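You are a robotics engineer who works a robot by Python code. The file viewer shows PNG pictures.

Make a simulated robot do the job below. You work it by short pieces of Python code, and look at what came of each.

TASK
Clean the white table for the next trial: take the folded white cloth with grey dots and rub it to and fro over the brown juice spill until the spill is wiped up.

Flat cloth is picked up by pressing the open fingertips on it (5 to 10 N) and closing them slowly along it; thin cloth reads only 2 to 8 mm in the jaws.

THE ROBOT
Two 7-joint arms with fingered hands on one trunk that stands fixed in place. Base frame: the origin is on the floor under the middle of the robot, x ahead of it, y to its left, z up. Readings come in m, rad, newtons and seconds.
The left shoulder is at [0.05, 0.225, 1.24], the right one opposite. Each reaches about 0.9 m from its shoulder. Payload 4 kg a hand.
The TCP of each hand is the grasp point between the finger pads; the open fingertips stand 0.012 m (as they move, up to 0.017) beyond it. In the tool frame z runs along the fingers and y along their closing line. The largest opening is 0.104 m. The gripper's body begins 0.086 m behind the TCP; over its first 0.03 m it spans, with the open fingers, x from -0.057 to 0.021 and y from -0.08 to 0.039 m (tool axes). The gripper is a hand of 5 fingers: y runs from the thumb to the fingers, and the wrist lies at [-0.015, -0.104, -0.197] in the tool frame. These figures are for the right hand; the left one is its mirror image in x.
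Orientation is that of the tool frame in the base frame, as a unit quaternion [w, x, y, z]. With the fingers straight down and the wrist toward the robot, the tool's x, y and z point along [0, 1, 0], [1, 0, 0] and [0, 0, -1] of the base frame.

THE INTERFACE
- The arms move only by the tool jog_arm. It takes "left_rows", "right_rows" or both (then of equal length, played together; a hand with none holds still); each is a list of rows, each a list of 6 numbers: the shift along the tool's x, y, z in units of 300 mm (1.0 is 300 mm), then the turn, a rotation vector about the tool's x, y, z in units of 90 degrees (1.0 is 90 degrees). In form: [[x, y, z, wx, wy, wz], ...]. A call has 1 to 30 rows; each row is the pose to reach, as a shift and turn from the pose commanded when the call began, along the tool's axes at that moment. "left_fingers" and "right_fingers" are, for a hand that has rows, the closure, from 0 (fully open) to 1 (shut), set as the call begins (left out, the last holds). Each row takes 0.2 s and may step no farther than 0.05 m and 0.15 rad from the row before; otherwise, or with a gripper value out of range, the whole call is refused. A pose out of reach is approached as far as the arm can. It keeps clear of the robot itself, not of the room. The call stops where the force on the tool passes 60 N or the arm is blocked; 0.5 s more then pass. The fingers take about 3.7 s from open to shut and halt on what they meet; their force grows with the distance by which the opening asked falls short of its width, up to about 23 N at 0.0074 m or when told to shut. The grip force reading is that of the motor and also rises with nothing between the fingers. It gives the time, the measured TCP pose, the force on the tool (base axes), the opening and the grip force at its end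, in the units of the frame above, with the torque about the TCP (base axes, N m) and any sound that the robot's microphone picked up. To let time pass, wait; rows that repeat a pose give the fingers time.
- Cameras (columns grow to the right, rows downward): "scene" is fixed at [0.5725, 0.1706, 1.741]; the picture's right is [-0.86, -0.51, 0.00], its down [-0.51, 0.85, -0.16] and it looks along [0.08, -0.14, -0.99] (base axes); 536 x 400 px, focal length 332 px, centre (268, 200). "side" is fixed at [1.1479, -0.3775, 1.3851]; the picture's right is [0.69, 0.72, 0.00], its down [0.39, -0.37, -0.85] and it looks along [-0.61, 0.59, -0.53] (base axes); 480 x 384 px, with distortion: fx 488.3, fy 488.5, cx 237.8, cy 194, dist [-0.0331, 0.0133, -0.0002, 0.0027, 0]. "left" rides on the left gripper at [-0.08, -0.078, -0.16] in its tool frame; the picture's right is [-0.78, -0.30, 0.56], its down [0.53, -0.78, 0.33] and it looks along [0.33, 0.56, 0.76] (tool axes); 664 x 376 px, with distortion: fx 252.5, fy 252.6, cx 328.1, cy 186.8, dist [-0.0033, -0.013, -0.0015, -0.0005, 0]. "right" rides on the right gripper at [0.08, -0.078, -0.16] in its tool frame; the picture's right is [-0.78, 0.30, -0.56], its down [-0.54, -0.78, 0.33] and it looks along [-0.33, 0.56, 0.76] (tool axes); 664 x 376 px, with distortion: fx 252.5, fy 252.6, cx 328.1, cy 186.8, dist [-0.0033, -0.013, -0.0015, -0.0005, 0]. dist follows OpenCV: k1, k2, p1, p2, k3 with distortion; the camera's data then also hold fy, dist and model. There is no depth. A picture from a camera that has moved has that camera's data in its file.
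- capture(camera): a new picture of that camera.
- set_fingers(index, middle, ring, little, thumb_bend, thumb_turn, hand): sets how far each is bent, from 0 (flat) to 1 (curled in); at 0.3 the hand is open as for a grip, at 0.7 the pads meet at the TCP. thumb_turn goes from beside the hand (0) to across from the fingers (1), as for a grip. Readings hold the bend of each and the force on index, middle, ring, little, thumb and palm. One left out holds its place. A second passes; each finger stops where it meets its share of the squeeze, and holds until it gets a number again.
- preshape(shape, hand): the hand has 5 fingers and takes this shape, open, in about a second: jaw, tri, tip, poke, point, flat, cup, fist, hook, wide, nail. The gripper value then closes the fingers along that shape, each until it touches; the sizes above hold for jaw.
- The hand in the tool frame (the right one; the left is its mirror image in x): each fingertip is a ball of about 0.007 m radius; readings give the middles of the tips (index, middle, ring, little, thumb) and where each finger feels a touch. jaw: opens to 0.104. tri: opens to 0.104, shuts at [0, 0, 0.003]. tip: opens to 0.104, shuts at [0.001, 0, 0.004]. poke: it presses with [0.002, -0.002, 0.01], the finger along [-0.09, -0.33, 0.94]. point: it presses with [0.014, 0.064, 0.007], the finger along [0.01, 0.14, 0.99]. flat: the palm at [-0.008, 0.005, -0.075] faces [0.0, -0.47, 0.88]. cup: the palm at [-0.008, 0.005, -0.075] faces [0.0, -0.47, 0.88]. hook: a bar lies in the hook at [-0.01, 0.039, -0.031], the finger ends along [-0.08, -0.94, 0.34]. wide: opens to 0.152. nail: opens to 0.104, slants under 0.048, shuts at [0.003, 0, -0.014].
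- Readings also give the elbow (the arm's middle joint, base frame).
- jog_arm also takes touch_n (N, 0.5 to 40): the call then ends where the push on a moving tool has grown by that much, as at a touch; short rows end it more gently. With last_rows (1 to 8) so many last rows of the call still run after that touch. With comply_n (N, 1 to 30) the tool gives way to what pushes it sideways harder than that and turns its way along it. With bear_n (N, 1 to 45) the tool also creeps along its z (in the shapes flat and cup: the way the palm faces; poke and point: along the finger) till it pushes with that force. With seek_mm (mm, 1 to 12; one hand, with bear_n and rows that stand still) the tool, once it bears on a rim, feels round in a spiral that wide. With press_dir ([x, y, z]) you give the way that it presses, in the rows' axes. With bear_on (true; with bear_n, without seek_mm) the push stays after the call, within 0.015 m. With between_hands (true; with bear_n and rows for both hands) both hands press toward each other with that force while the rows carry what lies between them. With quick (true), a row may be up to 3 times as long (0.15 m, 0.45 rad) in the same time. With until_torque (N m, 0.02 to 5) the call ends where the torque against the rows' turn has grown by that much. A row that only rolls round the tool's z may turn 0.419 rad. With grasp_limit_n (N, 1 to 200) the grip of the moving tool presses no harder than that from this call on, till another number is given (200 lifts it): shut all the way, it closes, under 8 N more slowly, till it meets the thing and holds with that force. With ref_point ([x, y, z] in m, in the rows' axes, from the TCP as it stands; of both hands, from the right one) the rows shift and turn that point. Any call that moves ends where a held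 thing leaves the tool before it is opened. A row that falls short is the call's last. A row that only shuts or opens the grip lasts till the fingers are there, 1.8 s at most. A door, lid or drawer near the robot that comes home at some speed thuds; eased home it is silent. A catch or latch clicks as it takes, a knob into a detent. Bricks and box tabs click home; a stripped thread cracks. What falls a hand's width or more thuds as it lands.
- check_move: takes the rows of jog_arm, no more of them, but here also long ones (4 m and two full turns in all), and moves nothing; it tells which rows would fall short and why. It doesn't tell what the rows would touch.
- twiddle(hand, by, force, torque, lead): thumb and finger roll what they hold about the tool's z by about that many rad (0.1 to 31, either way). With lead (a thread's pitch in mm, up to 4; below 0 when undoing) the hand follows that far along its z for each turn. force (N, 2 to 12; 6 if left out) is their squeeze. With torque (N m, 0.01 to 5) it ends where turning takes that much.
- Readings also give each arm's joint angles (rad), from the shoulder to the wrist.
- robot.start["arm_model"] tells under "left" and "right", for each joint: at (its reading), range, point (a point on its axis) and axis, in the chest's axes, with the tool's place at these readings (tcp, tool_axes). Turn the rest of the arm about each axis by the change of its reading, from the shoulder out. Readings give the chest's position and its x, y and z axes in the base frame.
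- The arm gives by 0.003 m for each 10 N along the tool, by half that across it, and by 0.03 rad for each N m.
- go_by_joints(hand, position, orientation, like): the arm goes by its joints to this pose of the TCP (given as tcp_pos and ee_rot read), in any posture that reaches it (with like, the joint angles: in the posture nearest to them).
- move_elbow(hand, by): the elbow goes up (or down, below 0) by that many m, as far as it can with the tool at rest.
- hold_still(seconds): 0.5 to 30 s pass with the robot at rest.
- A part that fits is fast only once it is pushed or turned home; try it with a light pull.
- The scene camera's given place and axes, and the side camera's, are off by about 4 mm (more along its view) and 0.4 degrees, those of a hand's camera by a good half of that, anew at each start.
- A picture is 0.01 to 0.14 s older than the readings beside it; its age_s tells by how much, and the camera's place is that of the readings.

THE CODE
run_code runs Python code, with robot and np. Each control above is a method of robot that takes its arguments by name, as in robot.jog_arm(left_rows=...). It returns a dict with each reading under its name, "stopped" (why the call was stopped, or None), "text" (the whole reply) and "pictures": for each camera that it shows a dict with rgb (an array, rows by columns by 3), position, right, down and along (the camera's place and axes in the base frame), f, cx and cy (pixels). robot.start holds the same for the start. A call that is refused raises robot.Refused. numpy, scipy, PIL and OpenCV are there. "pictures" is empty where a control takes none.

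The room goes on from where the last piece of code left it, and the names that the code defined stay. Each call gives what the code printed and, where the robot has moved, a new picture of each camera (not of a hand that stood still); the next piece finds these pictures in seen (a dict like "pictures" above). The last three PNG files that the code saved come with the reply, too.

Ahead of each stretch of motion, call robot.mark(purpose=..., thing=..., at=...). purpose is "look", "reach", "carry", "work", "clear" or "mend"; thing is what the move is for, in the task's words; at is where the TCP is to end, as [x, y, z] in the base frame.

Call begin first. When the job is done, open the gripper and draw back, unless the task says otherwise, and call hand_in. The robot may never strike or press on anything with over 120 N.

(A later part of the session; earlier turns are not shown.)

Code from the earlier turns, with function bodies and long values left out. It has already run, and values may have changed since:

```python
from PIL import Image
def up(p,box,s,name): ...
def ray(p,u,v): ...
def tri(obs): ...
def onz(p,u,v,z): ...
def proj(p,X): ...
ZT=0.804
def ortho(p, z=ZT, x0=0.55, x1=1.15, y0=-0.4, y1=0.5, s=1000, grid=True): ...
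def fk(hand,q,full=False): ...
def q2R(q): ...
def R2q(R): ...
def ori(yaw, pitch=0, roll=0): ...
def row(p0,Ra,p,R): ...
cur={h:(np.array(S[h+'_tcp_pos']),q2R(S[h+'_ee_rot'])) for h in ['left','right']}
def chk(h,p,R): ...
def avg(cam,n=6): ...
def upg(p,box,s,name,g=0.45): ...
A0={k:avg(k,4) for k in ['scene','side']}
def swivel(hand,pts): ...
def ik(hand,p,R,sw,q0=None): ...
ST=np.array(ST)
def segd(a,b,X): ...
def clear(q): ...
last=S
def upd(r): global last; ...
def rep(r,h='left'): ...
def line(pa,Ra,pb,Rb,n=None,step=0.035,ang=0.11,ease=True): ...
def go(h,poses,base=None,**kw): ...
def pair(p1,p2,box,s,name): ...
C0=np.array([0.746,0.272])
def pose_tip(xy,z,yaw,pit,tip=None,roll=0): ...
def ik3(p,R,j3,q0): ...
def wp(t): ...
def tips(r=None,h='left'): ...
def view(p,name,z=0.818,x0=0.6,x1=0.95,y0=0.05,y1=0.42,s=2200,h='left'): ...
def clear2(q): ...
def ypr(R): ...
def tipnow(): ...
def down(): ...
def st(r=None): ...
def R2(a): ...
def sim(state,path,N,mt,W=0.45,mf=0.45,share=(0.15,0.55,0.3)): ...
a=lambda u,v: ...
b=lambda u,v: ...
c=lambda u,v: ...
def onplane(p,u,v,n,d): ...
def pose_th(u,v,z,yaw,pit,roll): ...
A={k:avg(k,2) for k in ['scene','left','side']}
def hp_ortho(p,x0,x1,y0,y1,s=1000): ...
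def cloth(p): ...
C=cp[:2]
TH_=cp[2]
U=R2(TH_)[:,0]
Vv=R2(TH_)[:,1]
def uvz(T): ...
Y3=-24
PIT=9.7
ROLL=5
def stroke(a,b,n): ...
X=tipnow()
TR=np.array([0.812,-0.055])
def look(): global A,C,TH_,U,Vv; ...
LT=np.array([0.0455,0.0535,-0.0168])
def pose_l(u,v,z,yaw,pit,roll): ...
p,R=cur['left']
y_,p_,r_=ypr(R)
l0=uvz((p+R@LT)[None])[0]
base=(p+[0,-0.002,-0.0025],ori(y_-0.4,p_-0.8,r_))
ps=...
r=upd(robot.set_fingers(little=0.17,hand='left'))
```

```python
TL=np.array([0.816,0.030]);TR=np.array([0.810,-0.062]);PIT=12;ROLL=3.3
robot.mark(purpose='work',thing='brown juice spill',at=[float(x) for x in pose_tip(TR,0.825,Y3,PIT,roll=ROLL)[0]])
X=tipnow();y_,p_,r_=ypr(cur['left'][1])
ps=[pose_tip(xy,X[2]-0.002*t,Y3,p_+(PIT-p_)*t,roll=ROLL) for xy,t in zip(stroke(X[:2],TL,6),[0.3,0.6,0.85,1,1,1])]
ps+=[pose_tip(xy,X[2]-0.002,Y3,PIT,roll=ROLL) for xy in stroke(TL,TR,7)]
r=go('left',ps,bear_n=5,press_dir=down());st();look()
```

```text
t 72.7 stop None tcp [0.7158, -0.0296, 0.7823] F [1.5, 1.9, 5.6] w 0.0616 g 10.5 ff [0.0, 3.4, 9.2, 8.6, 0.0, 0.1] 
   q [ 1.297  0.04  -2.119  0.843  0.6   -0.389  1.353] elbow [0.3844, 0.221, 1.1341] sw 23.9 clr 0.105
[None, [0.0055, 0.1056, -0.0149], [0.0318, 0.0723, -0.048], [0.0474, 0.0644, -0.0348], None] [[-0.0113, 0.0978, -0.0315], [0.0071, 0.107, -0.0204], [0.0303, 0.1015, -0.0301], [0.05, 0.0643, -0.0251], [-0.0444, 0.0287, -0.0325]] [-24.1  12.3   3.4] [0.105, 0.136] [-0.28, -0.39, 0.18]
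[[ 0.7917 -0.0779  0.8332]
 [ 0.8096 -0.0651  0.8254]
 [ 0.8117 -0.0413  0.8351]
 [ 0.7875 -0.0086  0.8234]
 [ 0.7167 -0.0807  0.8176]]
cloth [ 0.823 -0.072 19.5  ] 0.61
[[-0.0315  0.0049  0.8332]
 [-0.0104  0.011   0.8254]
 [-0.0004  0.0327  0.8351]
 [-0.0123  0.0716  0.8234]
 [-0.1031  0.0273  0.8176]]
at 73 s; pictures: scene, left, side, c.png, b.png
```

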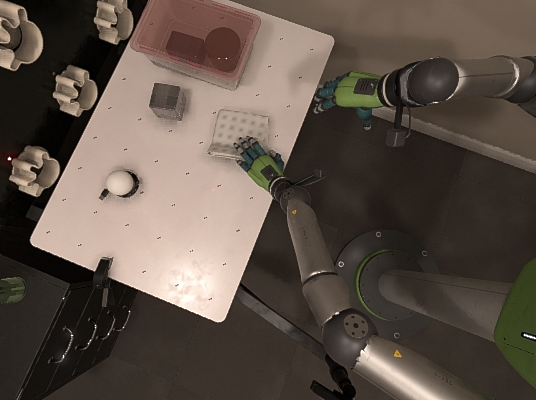

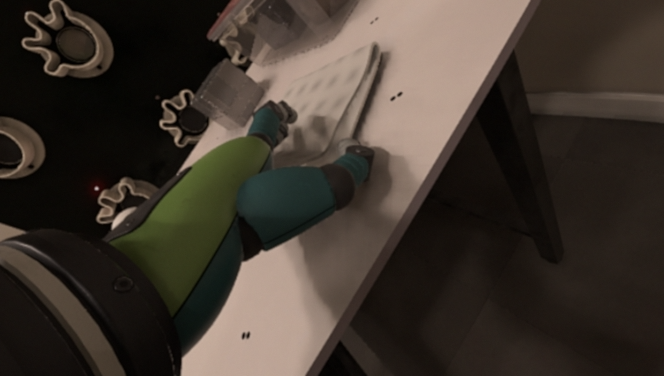

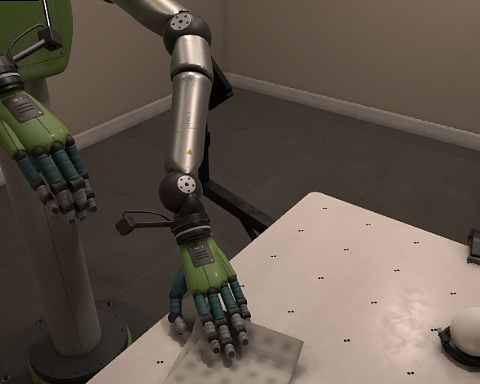

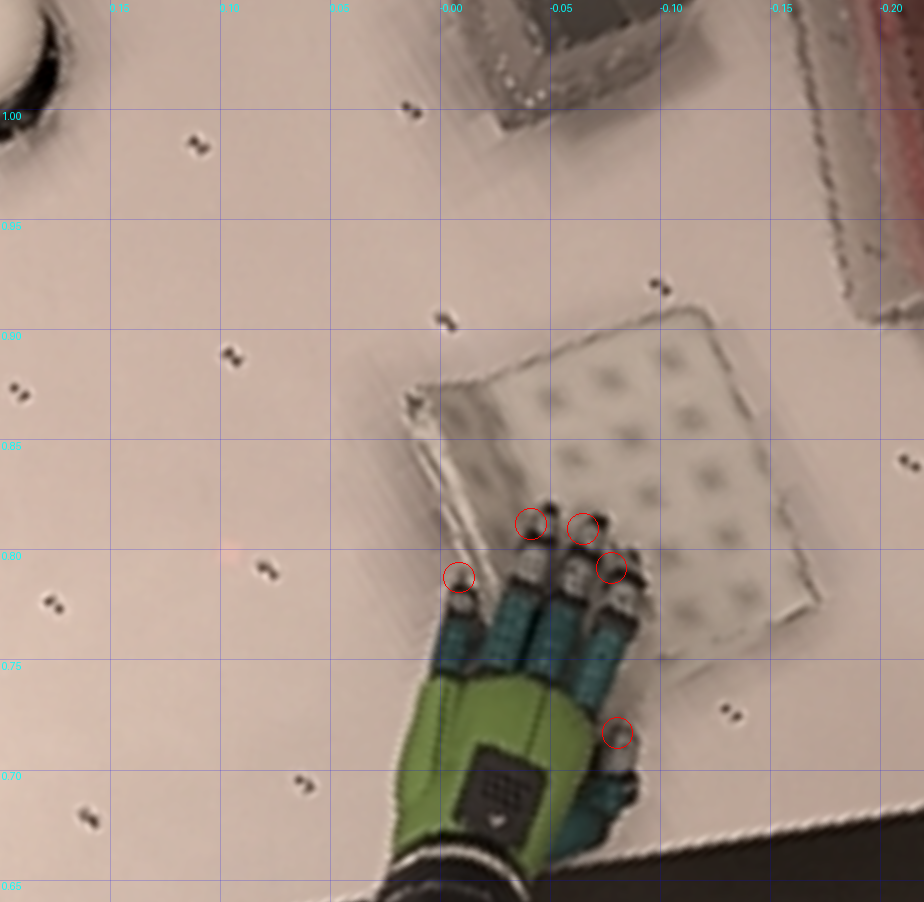

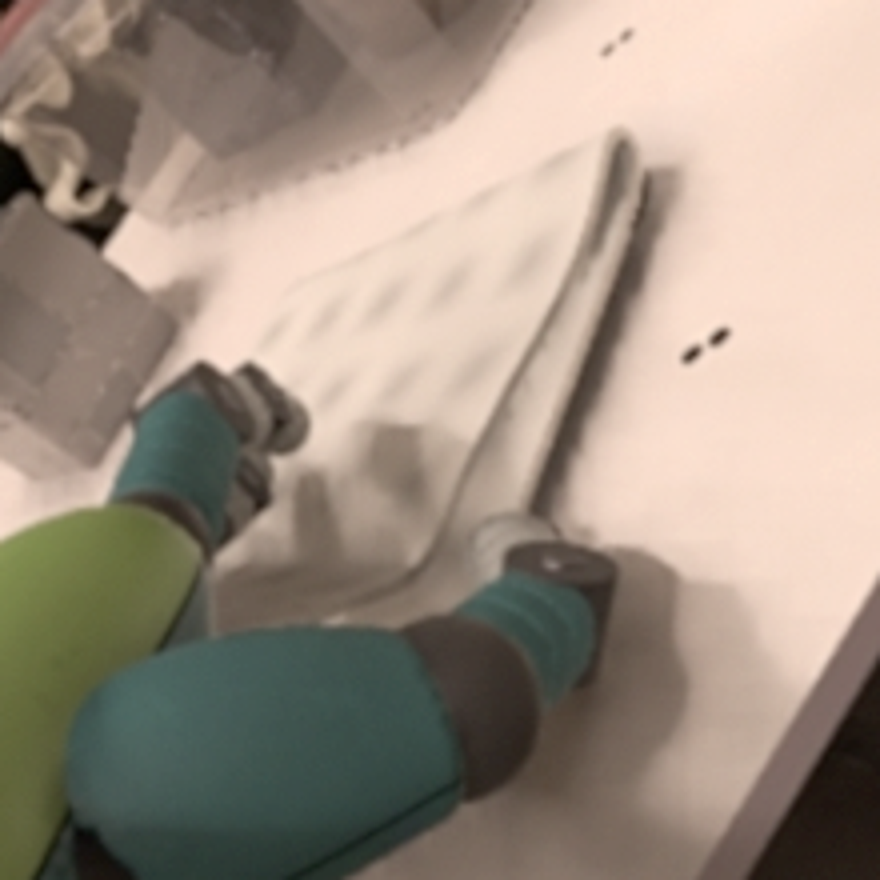

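```python
TL=np.array([0.822,0.046]);TR=np.array([0.817,-0.050])
robot.mark(purpose='work',thing='brown juice spill',at=[float(x) for x in pose_tip(TR,0.825,Y3,PIT,roll=ROLL)[0]])
X=tipnow()
xy=stroke(X[:2],TL,7)+stroke(TL,TR,6)+stroke(TR,TL,6)+stroke(TL,TR,6)
r=go('left',[pose_tip(q,X[2],Y3,PIT,roll=ROLL) for q in xy],bear_n=6,press_dir=down());st();look()
```

```text
t 78.2 stop None tcp [0.7205, -0.0166, 0.7805] F [-0.5, 3.8, 8.6] w 0.0613 g 5.4 ff [0.0, 4.3, 0.0, 6.2, 0.1, 0.1] 
   q [ 1.234  0.079 -1.965  0.82   0.579 -0.408  1.204] elbow [0.3779, 0.2351, 1.1204] sw 14.9 clr 0.088
[None, [0.0108, 0.1073, -0.0158], None, [0.0463, 0.0665, -0.022], None] [[-0.0113, 0.0978, -0.0315], [0.0103, 0.1085, -0.0204], [0.0324, 0.0981, -0.0241], [0.0481, 0.0647, -0.025], [-0.0444, 0.0286, -0.0325]] [-23.6  12.7   3.7] [0.088, 0.12] [-0.23, -0.72, 0.3]
[[ 0.7965 -0.0642  0.8319]
 [ 0.8169 -0.0489  0.8248]
 [ 0.8153 -0.0243  0.8275]
 [ 0.7913  0.0032  0.822 ]
 [ 0.7216 -0.0677  0.8157]]
cloth [ 0.831 -0.063 18.5  ] 0.69
[[-0.0331  0.0098  0.8319]
 [-0.0089  0.0179  0.8248]
 [-0.0026  0.0416  0.8275]
 [-0.0167  0.0753  0.822 ]
 [-0.1053  0.0303  0.8157]]
at 78 s; pictures: scene, left, side, c.png, b.png
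```

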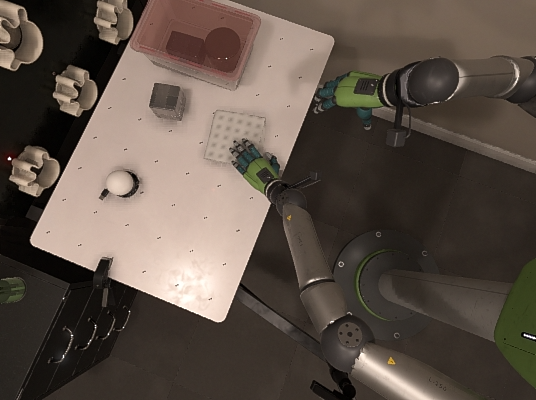

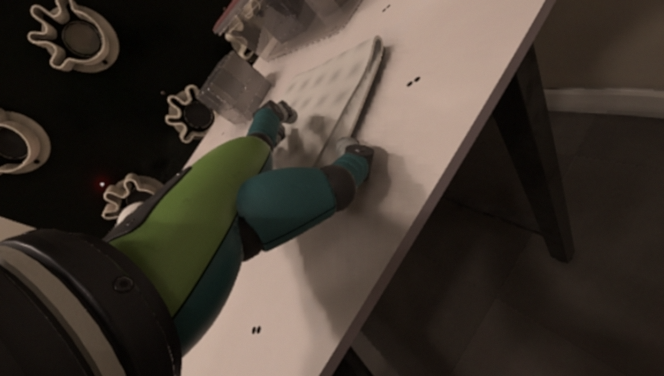

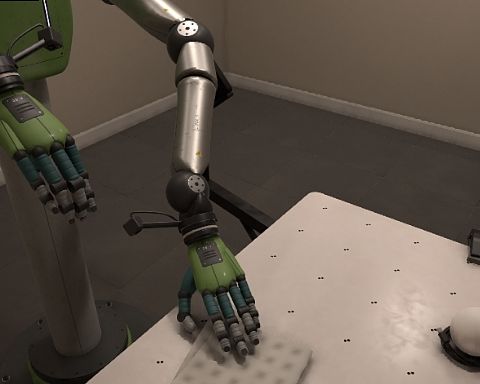

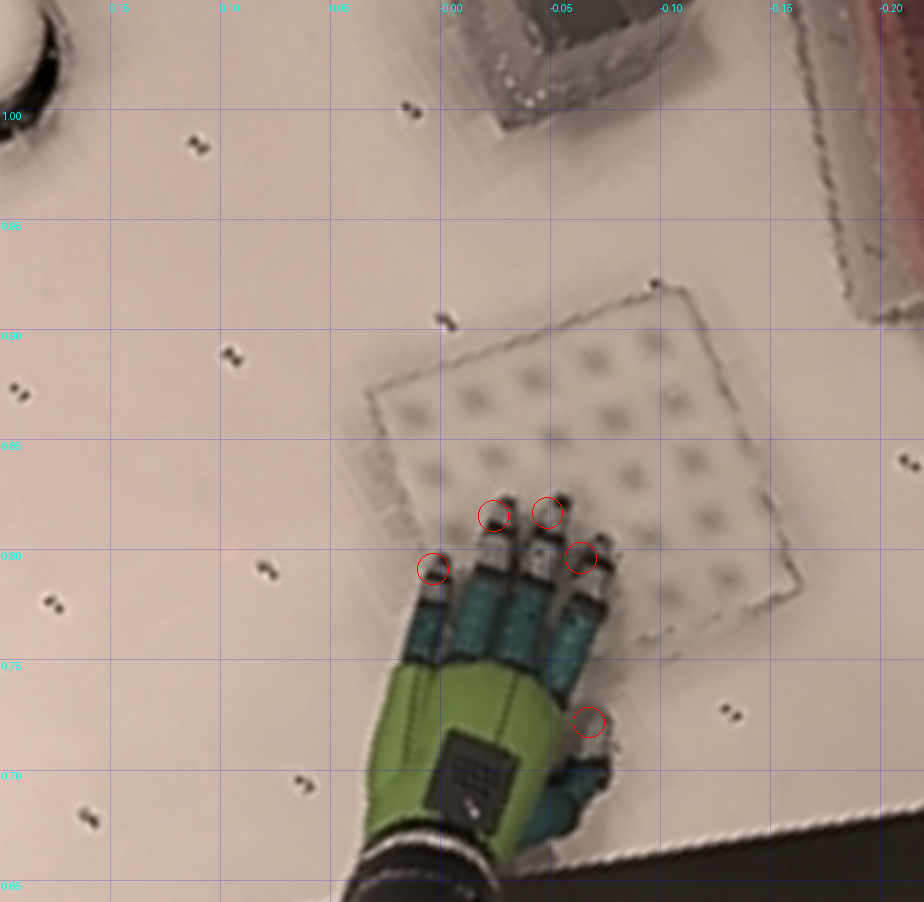

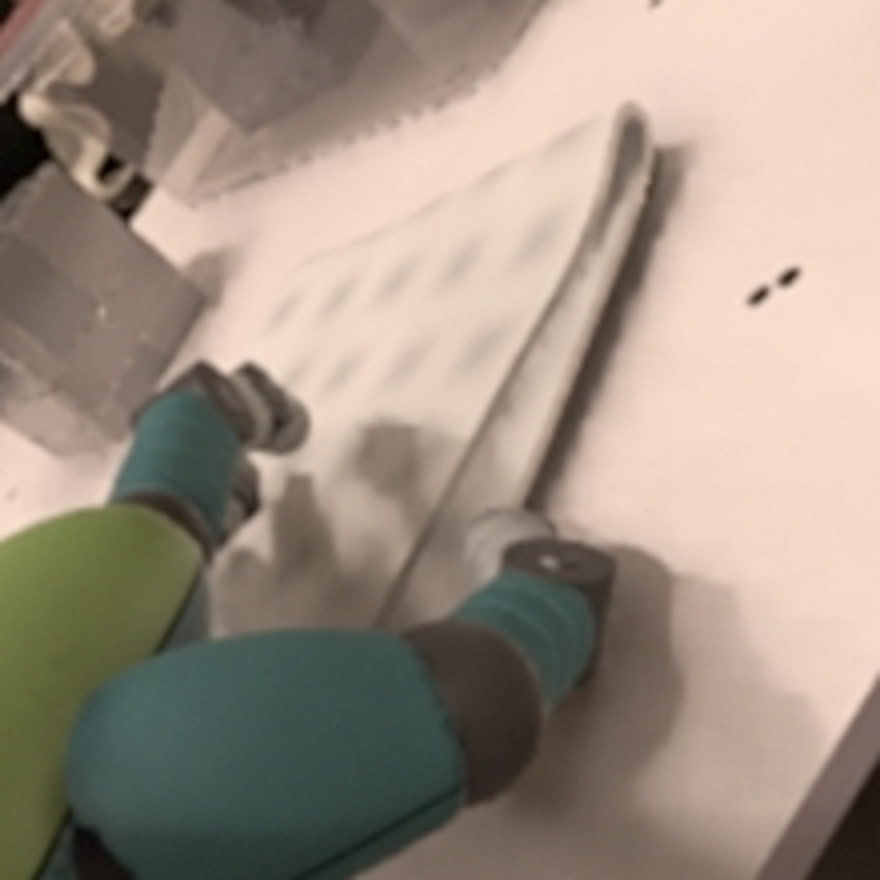

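```python
TL=np.array([0.803,0.035]);PIT=10.5;ROLL=4.5
robot.mark(purpose='work',thing='brown juice spill',at=[float(x) for x in pose_tip(TL,0.825,Y3,PIT,roll=ROLL)[0]])
r=upd(robot.move_elbow(hand='left',by=0.04));rep(r)
X=tipnow()
xy=[X[:2]]*2+stroke(X[:2],TL,6)
r=go('left',[pose_tip(q,X[2]+0.002,Y3,PIT,roll=ROLL) for q in xy],bear_n=2.5,press_dir=down());st();look()
```

```text
t 79.5 stop None tcp [0.7222, -0.0193, 0.7796] F [-0.6, 1.7, 7.3] w 0.0616 g 3.7 ff [0.0, 5.4, 0.1, 1.6, 0.0, 0.0] 
   q [ 1.365 -0.014 -2.353  0.813  0.588 -0.305  1.597] elbow [0.3877, 0.2049, 1.1547] sw 38.6 clr 0.125
t 81.5 stop None tcp [0.7023, 0.0682, 0.7878] F [0.2, -0.9, 3.2] w 0.0619 g 1.7 ff [0.2, 3.2, 0.0, 0.0, 0.0, 0.0] 
   q [ 1.436  0.222 -2.309  1.07   0.511 -0.325  1.548] elbow [0.3886, 0.2877, 1.1792] sw 36.8 clr 0.105
[None, [0.0092, 0.1063, -0.0154], None, None, None] [[-0.0113, 0.0978, -0.0315], [0.0092, 0.1069, -0.0201], [0.0324, 0.0981, -0.0241], [0.0513, 0.0653, -0.026], [-0.0458, 0.0287, -0.032]] [-24.7   9.7   4.4] [0.105, 0.131] [-0.07, -0.3, -0.1]
[[0.7795 0.0177 0.8343]
 [0.7981 0.0326 0.8262]
 [0.7988 0.0574 0.8304]
 [0.7767 0.0881 0.8282]
 [0.7036 0.0146 0.8206]]
cloth [ 0.818 -0.021 16.5  ] 0.78
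[[-0.0259  0.048   0.8343]
 [-0.0039  0.0571  0.8262]
 [ 0.0039  0.0806  0.8304]
 [-0.0086  0.1163  0.8282]
 [-0.0996  0.0667  0.8206]]
at 81 s; pictures: scene, left, side, c.png, b.png
```

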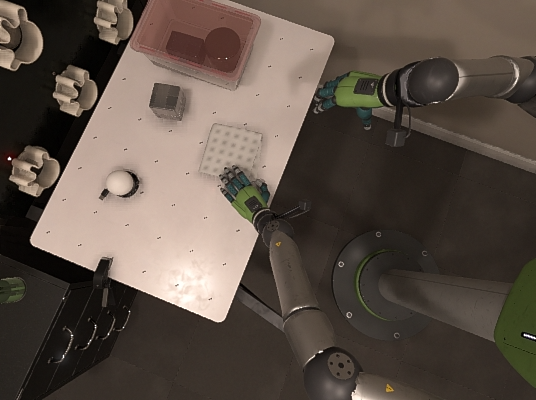

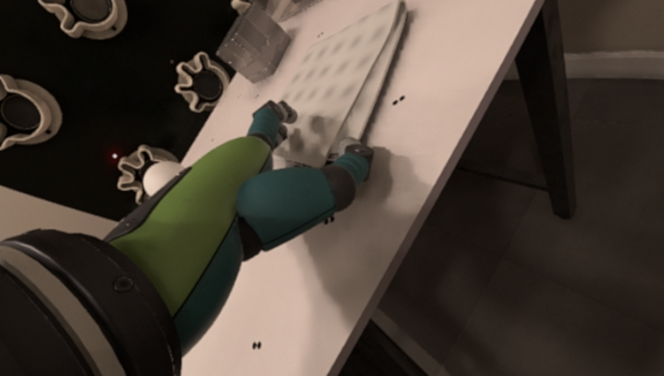

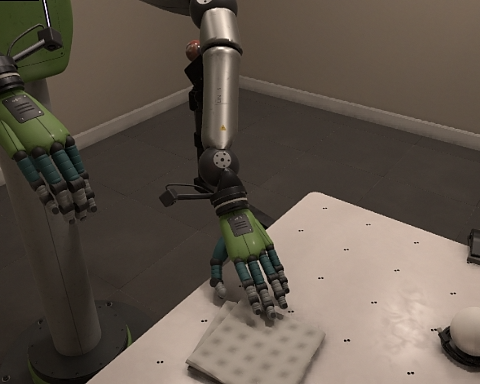

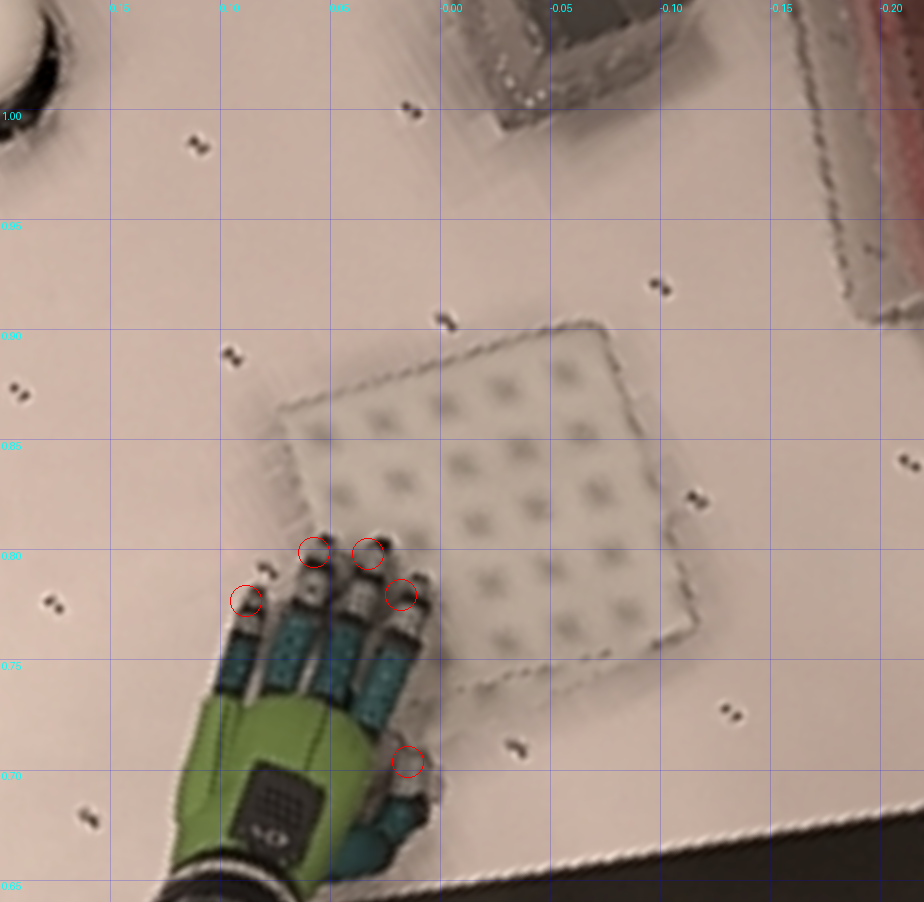

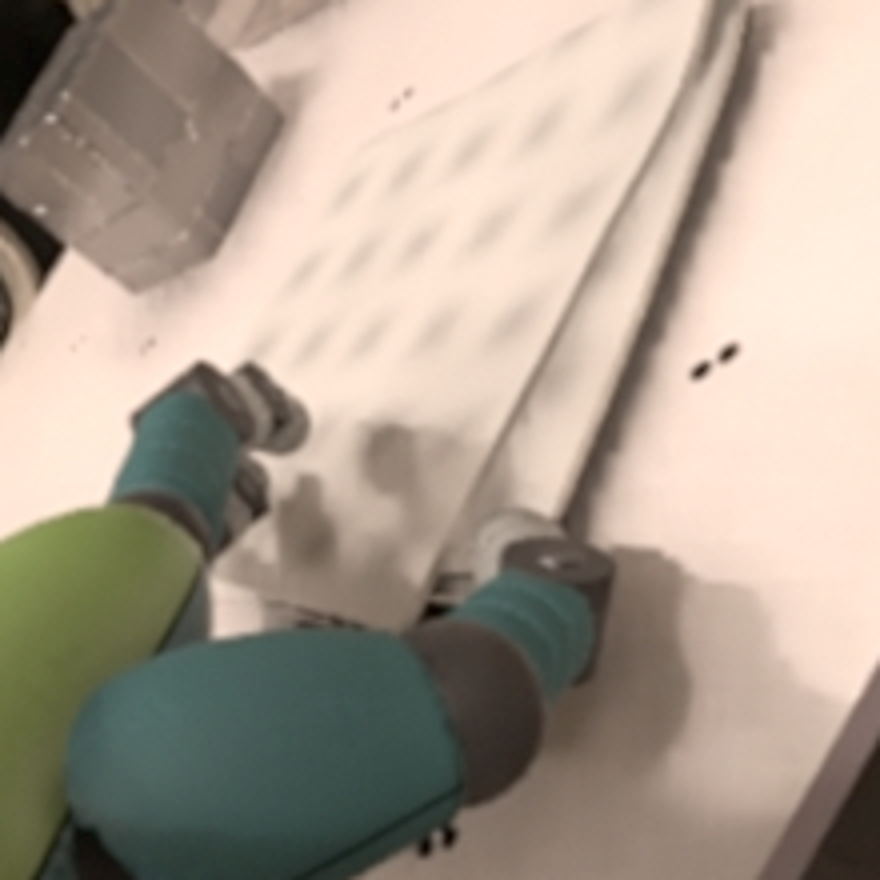

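```python
TA=C+U*-0.004+Vv*-0.05;TB=TA+0.19*R2(104)[:,0];Y4=-20
robot.mark(purpose='work',thing='brown juice spill',at=[float(x) for x in pose_tip(TB,0.825,Y4,PIT,roll=ROLL)[0]])
X=tipnow()
xy=[X[:2]]+stroke(X[:2],TA,5)+[TA];zs=np.array([0.009,0.017,0.021,0.021,0.017,0.011,0.004])+X[2]
ps=[pose_tip(q,z,Y3+(Y4-Y3)*min(1,i/5),PIT,roll=ROLL) for i,(q,z) in enumerate(zip(xy,zs))]
r=go('left',ps);print(uvz(tips()))
X=tipnow()
xy=[X[:2]]*2+stroke(X[:2],TB,9)
r=go('left',[pose_tip(q,0.8265,Y4,PIT,roll=ROLL) for q in xy],bear_n=4,press_dir=down());st();look()
```

```text
t 83.4 stop None tcp [0.7321, -0.0425, 0.7898] F [-0.3, -1.4, 1.9] w 0.0619 g 0.7 ff [0.1, 2.3, 0.1, 0.1, 0.0, 0.0] 
   q [ 1.232 -0.044 -1.939  0.672  0.756 -0.487  1.066] elbow [0.3776, 0.1904, 1.1173] sw 12.9 clr 0.116
[[-0.023  -0.0607  0.8371]
 [-0.0024 -0.0475  0.827 ]
 [ 0.0038 -0.0255  0.8333]
 [-0.0119  0.0089  0.8308]
 [-0.0976 -0.0476  0.8228]]
t 86.1 stop None tcp [0.6839, 0.1386, 0.7844] F [1.4, -1.3, 3.9] w 0.0629 g 1.9 ff [0.1, 3.6, 0.0, 0.1, 0.0, 0.0] 
   q [ 1.215  0.517 -1.847  1.241  0.428 -0.487  1.192] elbow [0.3393, 0.3819, 1.1239] sw 11.7 clr 0.062
[None, [0.0094, 0.1054, -0.0148], None, None, None] [[-0.0113, 0.0978, -0.0315], [0.009, 0.1078, -0.0197], [0.0324, 0.0981, -0.0241], [0.0513, 0.0653, -0.026], [-0.0462, 0.0278, -0.0337]] [-20.3  10.9   4.4] [0.062, 0.065] [-0.06, -0.29, -0.11]
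[[0.7638 0.0944 0.8329]
 [0.7821 0.1102 0.8248]
 [0.7801 0.1354 0.8291]
 [0.7558 0.1644 0.8261]
 [0.6873 0.0855 0.8191]]
cloth [ 0.797  0.062 19.5  ] 0.81
[[-0.0205  0.0416  0.8329]
 [ 0.0021  0.0504  0.8248]
 [ 0.0086  0.0749  0.8291]
 [-0.0047  0.1103  0.8261]
 [-0.0956  0.0587  0.8191]]
at 86 s; pictures: scene, left, side, c.png, b.png
```

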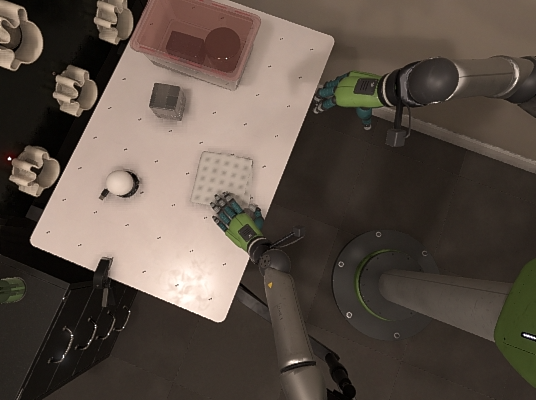

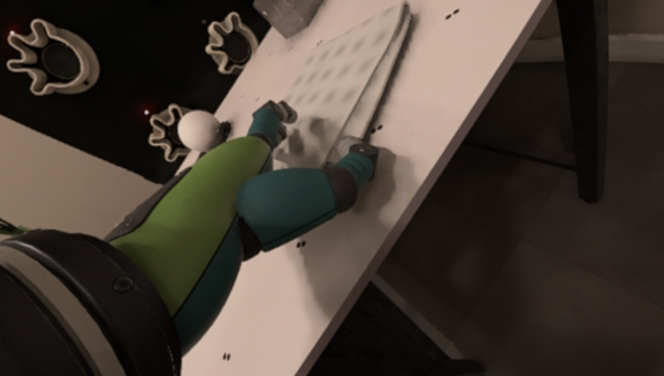

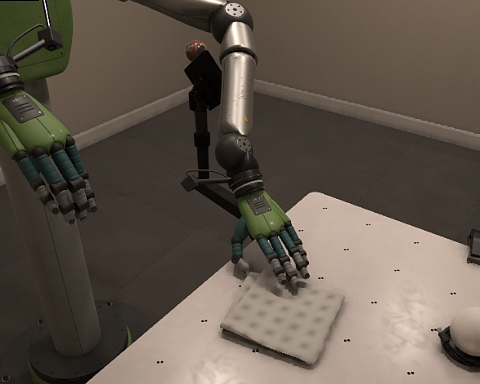

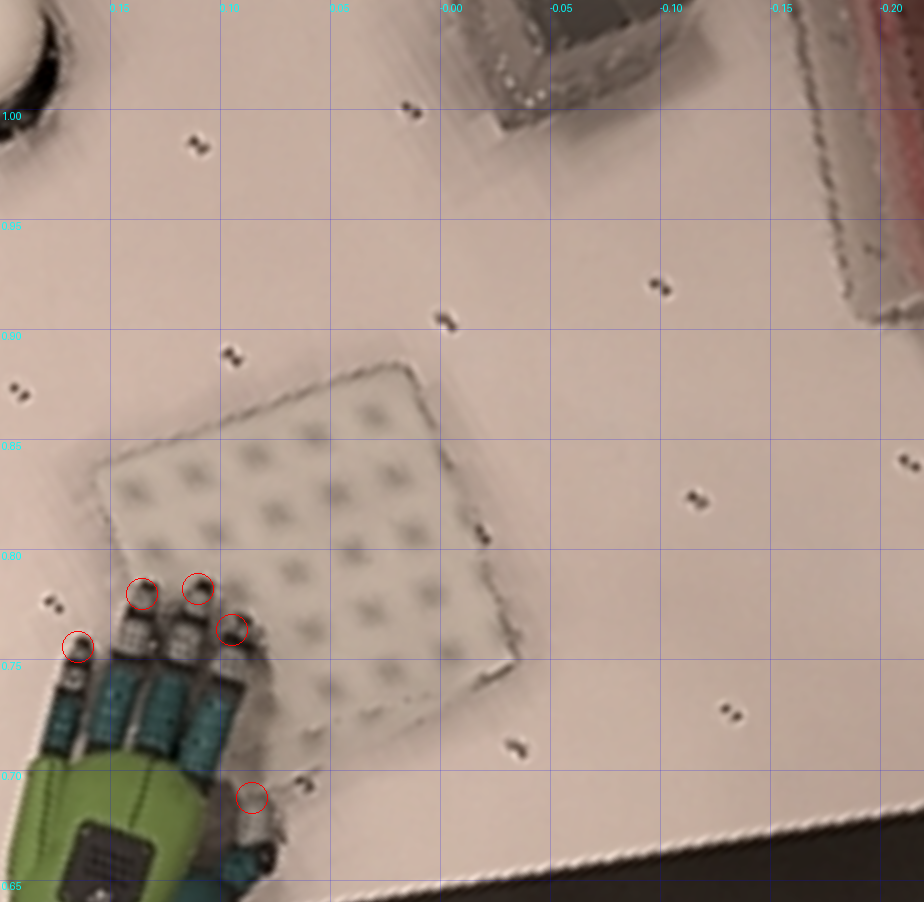

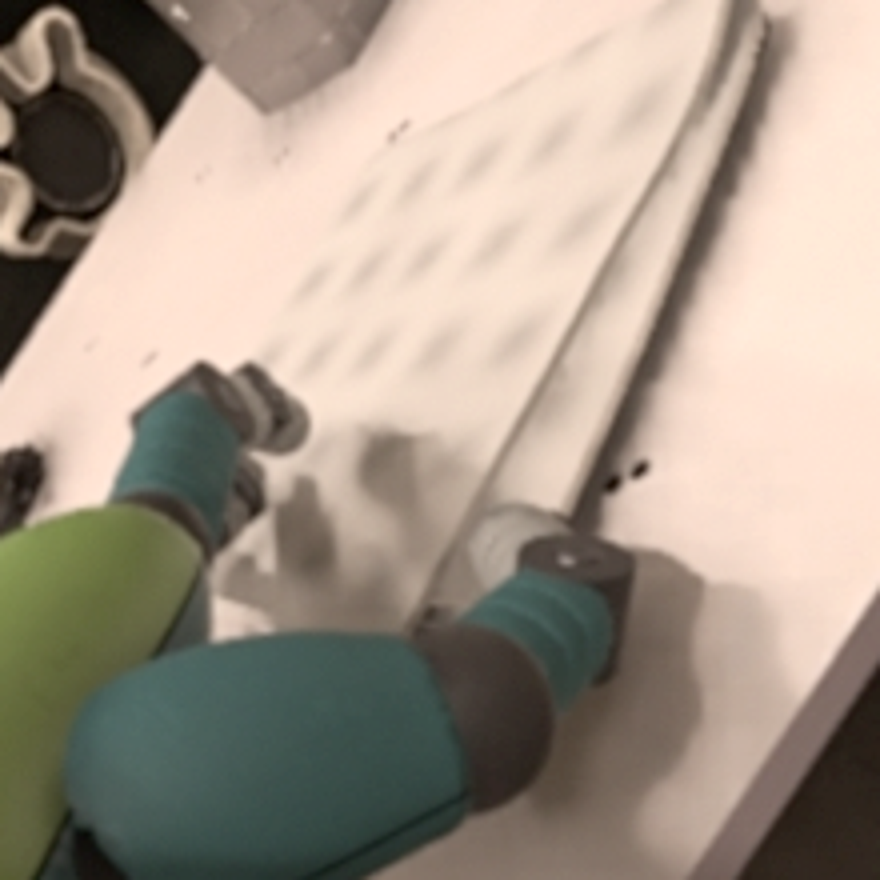

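```python
A={k:avg(k,8) for k in ['scene','side']}
pair(A0['side'],A['side'],(165,20,255,140),6,'a.png')
def enh(p,name,**kw):
    g=np.array(ortho(p,z=ZT,x0=0.68,x1=0.98,y0=-0.22,y1=0.16,s=2400,grid=False)).astype(float)
    m=np.median(g.reshape(-1,3)[g.reshape(-1,3).sum(1)>100],0);Image.fromarray(np.clip(128+(g-m)*6,0,255).astype(np.uint8)).save(name)
enh(A['scene'],'b.png');up(A['side'],(170,270,370,384),5,'c.png')
pts=fk('left',last['left_joint angles'],True)[2]
for k in range(4):print(k,round(segd(pts[1],pts[3],ST[k::4]),3),round(segd(pts[3],pts[5],ST[k::4]),3))
print(last['text'].split('\n')[-4:])
```

```text
0 0.062 0.07
1 0.065 0.085
2 0.085 0.11
3 0.107 0.134
['right_elbow: [0.2991, -0.4136, 1.0801]', "left joints allow a turn about the tool's z of: [0.524, -2.094]", 'chest position: [-0.0001, -0.0005, 1.2402]', 'chest axes: [[1.0, 0.0, 0.0002], [0.0, 1.0, 0.0002], [-0.0002, -0.0002, 1.0]]']
at 86 s; pictures: a.png, b.png, c.png
```

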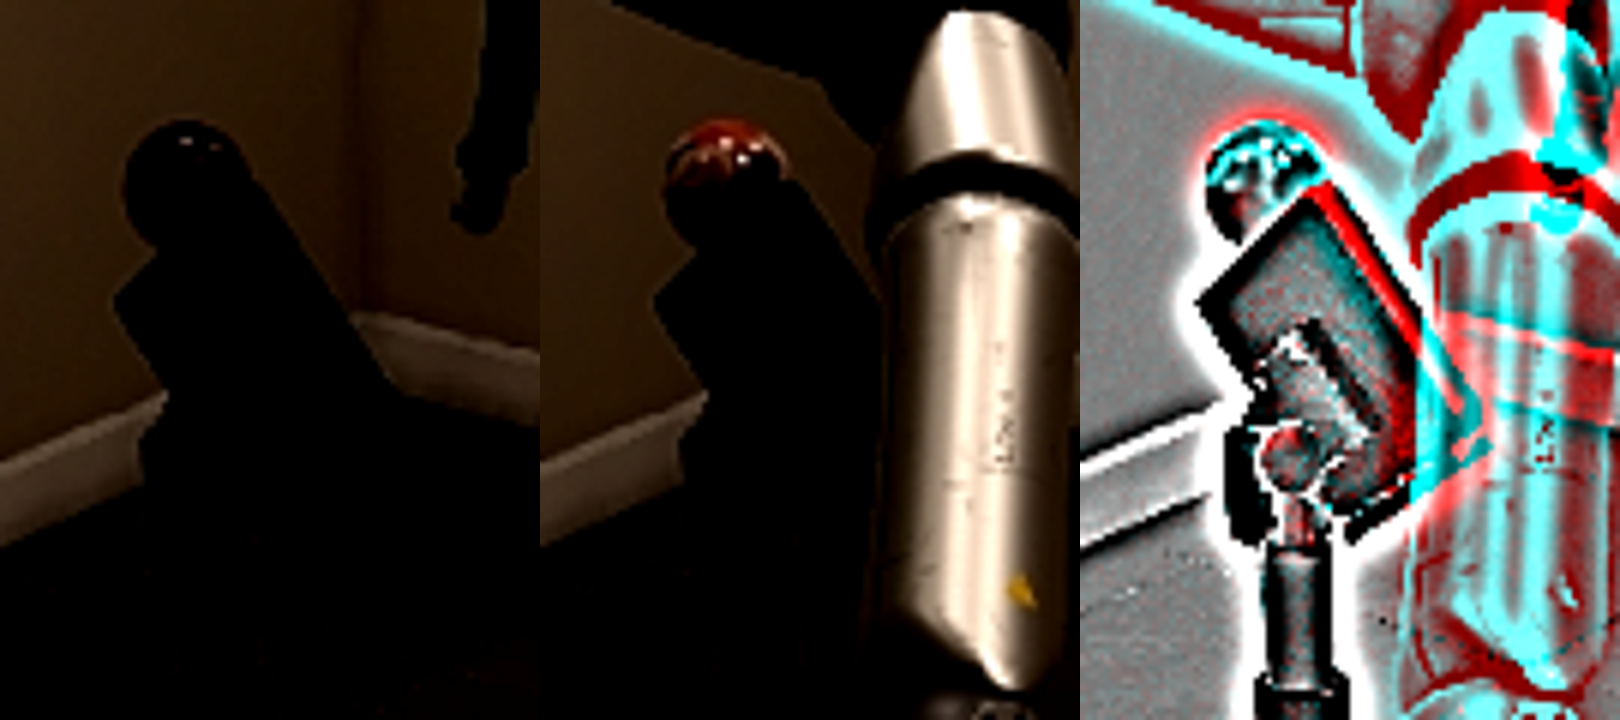

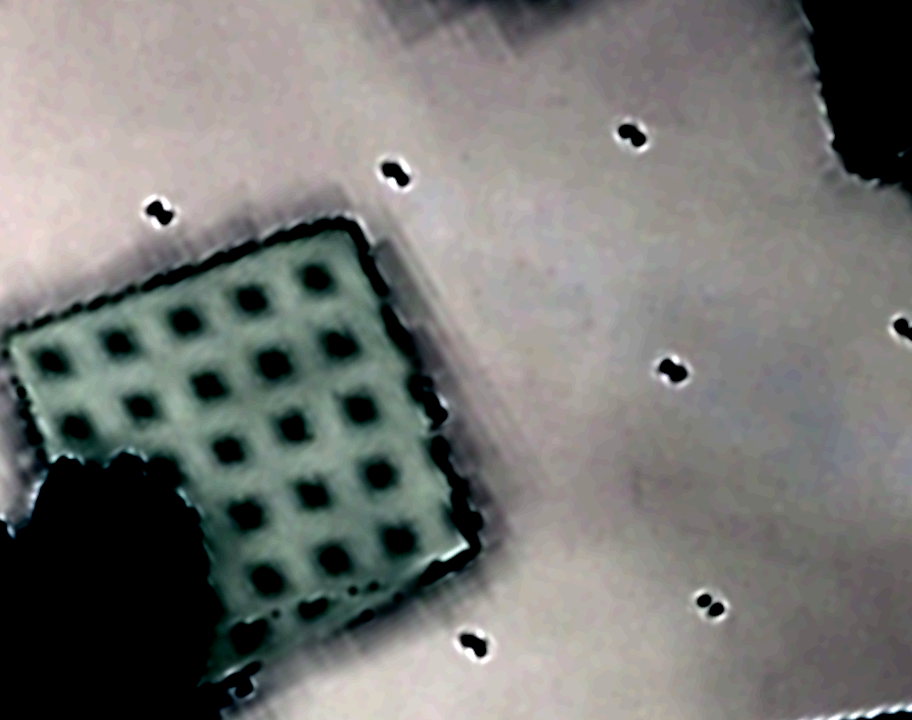

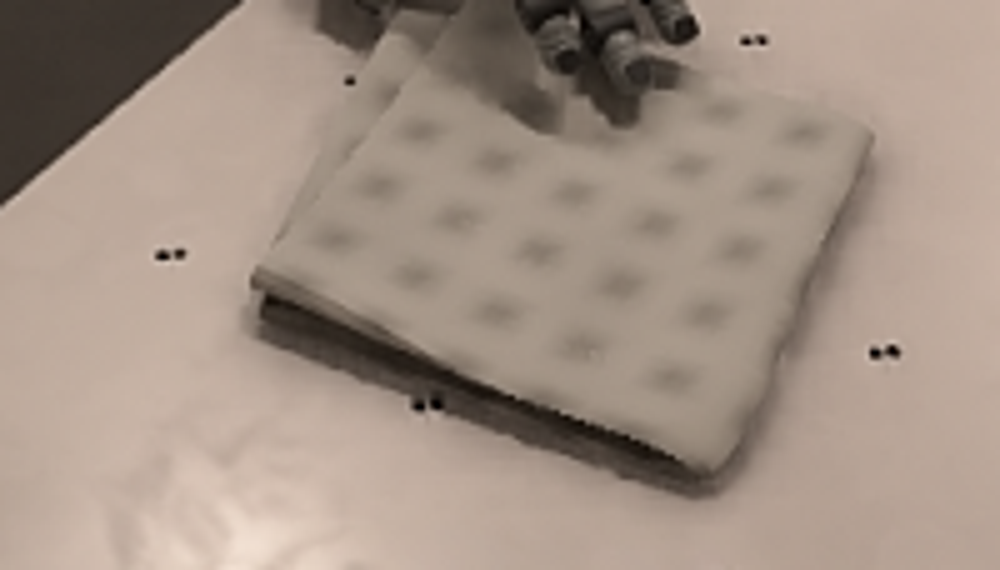

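```python
FT=np.array([[-0.0113,0.0978,-0.0315],[0.0105,0.104,-0.017],[0.0324,0.0981,-0.0241],[0.0505,0.065,-0.0255],[-0.045,0.0285,-0.0325]])
def pose_m(xy,z,yaw,pit=6,roll=8): return pose_tip(xy,z,yaw,pit,tip=FT[1],roll=roll)
M0=C+U*0.018+Vv*-0.096;Y5=-13
pp,RR=pose_m(M0,0.816,Y5);print(uvz(pp+FT@RR.T))
print(robot.check_move(left_rows=[row(*cur['left'],pp,RR)])['text'])
M1=C0+R2(11)@np.array([0.018,-0.093]);q=np.array(last['left_joint angles'])
for j3 in (-2.3,-2.1,-1.9):
    out=[]
    for t in np.linspace(0,1,6):
        q,e=ik3(*pose_m(M0+(M1-M0)*t,0.815,Y5-8.5*t),j3,q);out.append((clear2(q),round(float(q[3]),2),round(float(q[5]),2)))
    print(j3,out)
```

```text
[[-0.0009 -0.112   0.8266]
 [ 0.018  -0.096   0.816 ]
 [ 0.0233 -0.0748  0.8254]
 [ 0.0047 -0.042   0.8258]
 [-0.0767 -0.1034  0.8157]]
every row is in reach
left fingertips at the last pose, as now bent (base frame): [[0.834, -0.042, 0.821], [0.848, -0.023, 0.814], [0.844, 0.002, 0.821], [0.816, 0.026, 0.822], [0.758, -0.06, 0.813]]
-2.3 [([0.144, 0.17], 0.52, -0.49), ([0.123, 0.152], 0.79, -0.48), ([0.111, 0.139], 0.96, -0.46), ([0.103, 0.127], 1.08, -0.42), ([0.104, 0.121], 1.16, -0.38), ([0.113, 0.12], 1.22, -0.32)]
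-2.1 [([0.134, 0.161], 0.52, -0.54), ([0.105, 0.135], 0.79, -0.55), ([0.088, 0.118], 0.96, -0.53), ([0.08, 0.104], 1.08, -0.49), ([0.086, 0.099], 1.16, -0.44), ([0.101, 0.102], 1.22, -0.38)]
-1.9 [([0.126, 0.153], 0.52, -0.59), ([0.088, 0.12], 0.79, -0.61), ([0.065, 0.097], 0.96, -0.59), ([0.057, 0.081], 1.08, -0.56), ([0.07, 0.077], 1.16, -0.51), ([0.089, 0.085], 1.22, -0.44)]
at 86 s; pictures: scene, side
```

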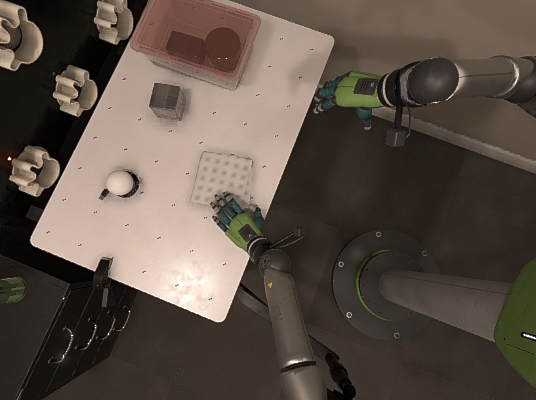

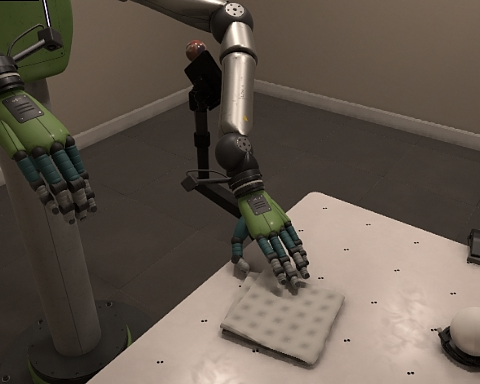

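```python
Y5=-18;M0=C+U*0.018+Vv*-0.094
pp,RR=pose_m(M0,0.818,Y5)
robot.mark(purpose='reach',thing='folded white cloth with grey dots',at=[float(x) for x in pp])
r=upd(robot.move_elbow(hand='left',by=0.06));rep(r)
p,R=cur['left'];X=p+R@FT[1];y_,p_,r_=ypr(R)
xy=[X[:2]]+stroke(X[:2],M0,6)+[M0,M0];zs=[0.833,0.841,0.845,0.846,0.845,0.840,0.832,0.824,0.818]
ps=[pose_m(q,z,y_+(Y5-y_)*t,p_+(6-p_)*t,r_+(8-r_)*t) for q,z,t in zip(xy,zs,[0,.15,.35,.55,.75,.9,1,1,1])]
r=go('left',ps,base=(p-[0,0,0.001],R));st();look()
```

```text
t 87.3 stop None tcp [0.6842, 0.1399, 0.7856] F [0.2, 0.0, 2.7] w 0.0612 g 2.0 ff [0.1, 3.4, 0.0, 0.0, 0.1, 0.0] 
   q [ 1.429  0.415 -2.262  1.239  0.283 -0.407  1.695] elbow [0.3689, 0.349, 1.1807] sw 33.7 clr 0.097
t 89.6 stop None tcp [0.7445, 0.0031, 0.7863] F [-0.2, -1.1, 1.0] w 0.0632 g 0.3 ff [0.1, 0.1, 0.6, 1.2, 0.1, 0.0] 
   q [ 1.248 -0.038 -1.969  0.586  0.979 -0.518  0.834] elbow [0.384, 0.1908, 1.1228] sw 16.1 clr 0.116
[None, None, [0.0349, 0.0952, -0.0201], [0.0501, 0.0663, -0.0212], None] [[-0.0113, 0.0978, -0.0315], [0.0086, 0.1045, -0.0169], [0.0329, 0.098, -0.0248], [0.0513, 0.0653, -0.026], [-0.0498, 0.03, -0.0361]] [-18.4   5.6   8.1] [0.116, 0.145] [0.05, -0.13, 0.01]
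[[ 0.8292 -0.0415  0.8253]
 [ 0.8435 -0.0233  0.8144]
 [ 0.8435  0.0009  0.8249]
 [ 0.818   0.0283  0.8255]
 [ 0.753  -0.0571  0.8178]]
cloth [ 0.797  0.064 18.5  ] 0.62
[[-0.0029 -0.1103  0.8253]
 [ 0.0164 -0.0975  0.8144]
 [ 0.0241 -0.0746  0.8249]
 [ 0.0086 -0.0405  0.8255]
 [-0.0801 -0.1009  0.8178]]
at 90 s; pictures: scene, left, side, c.png, b.png
```

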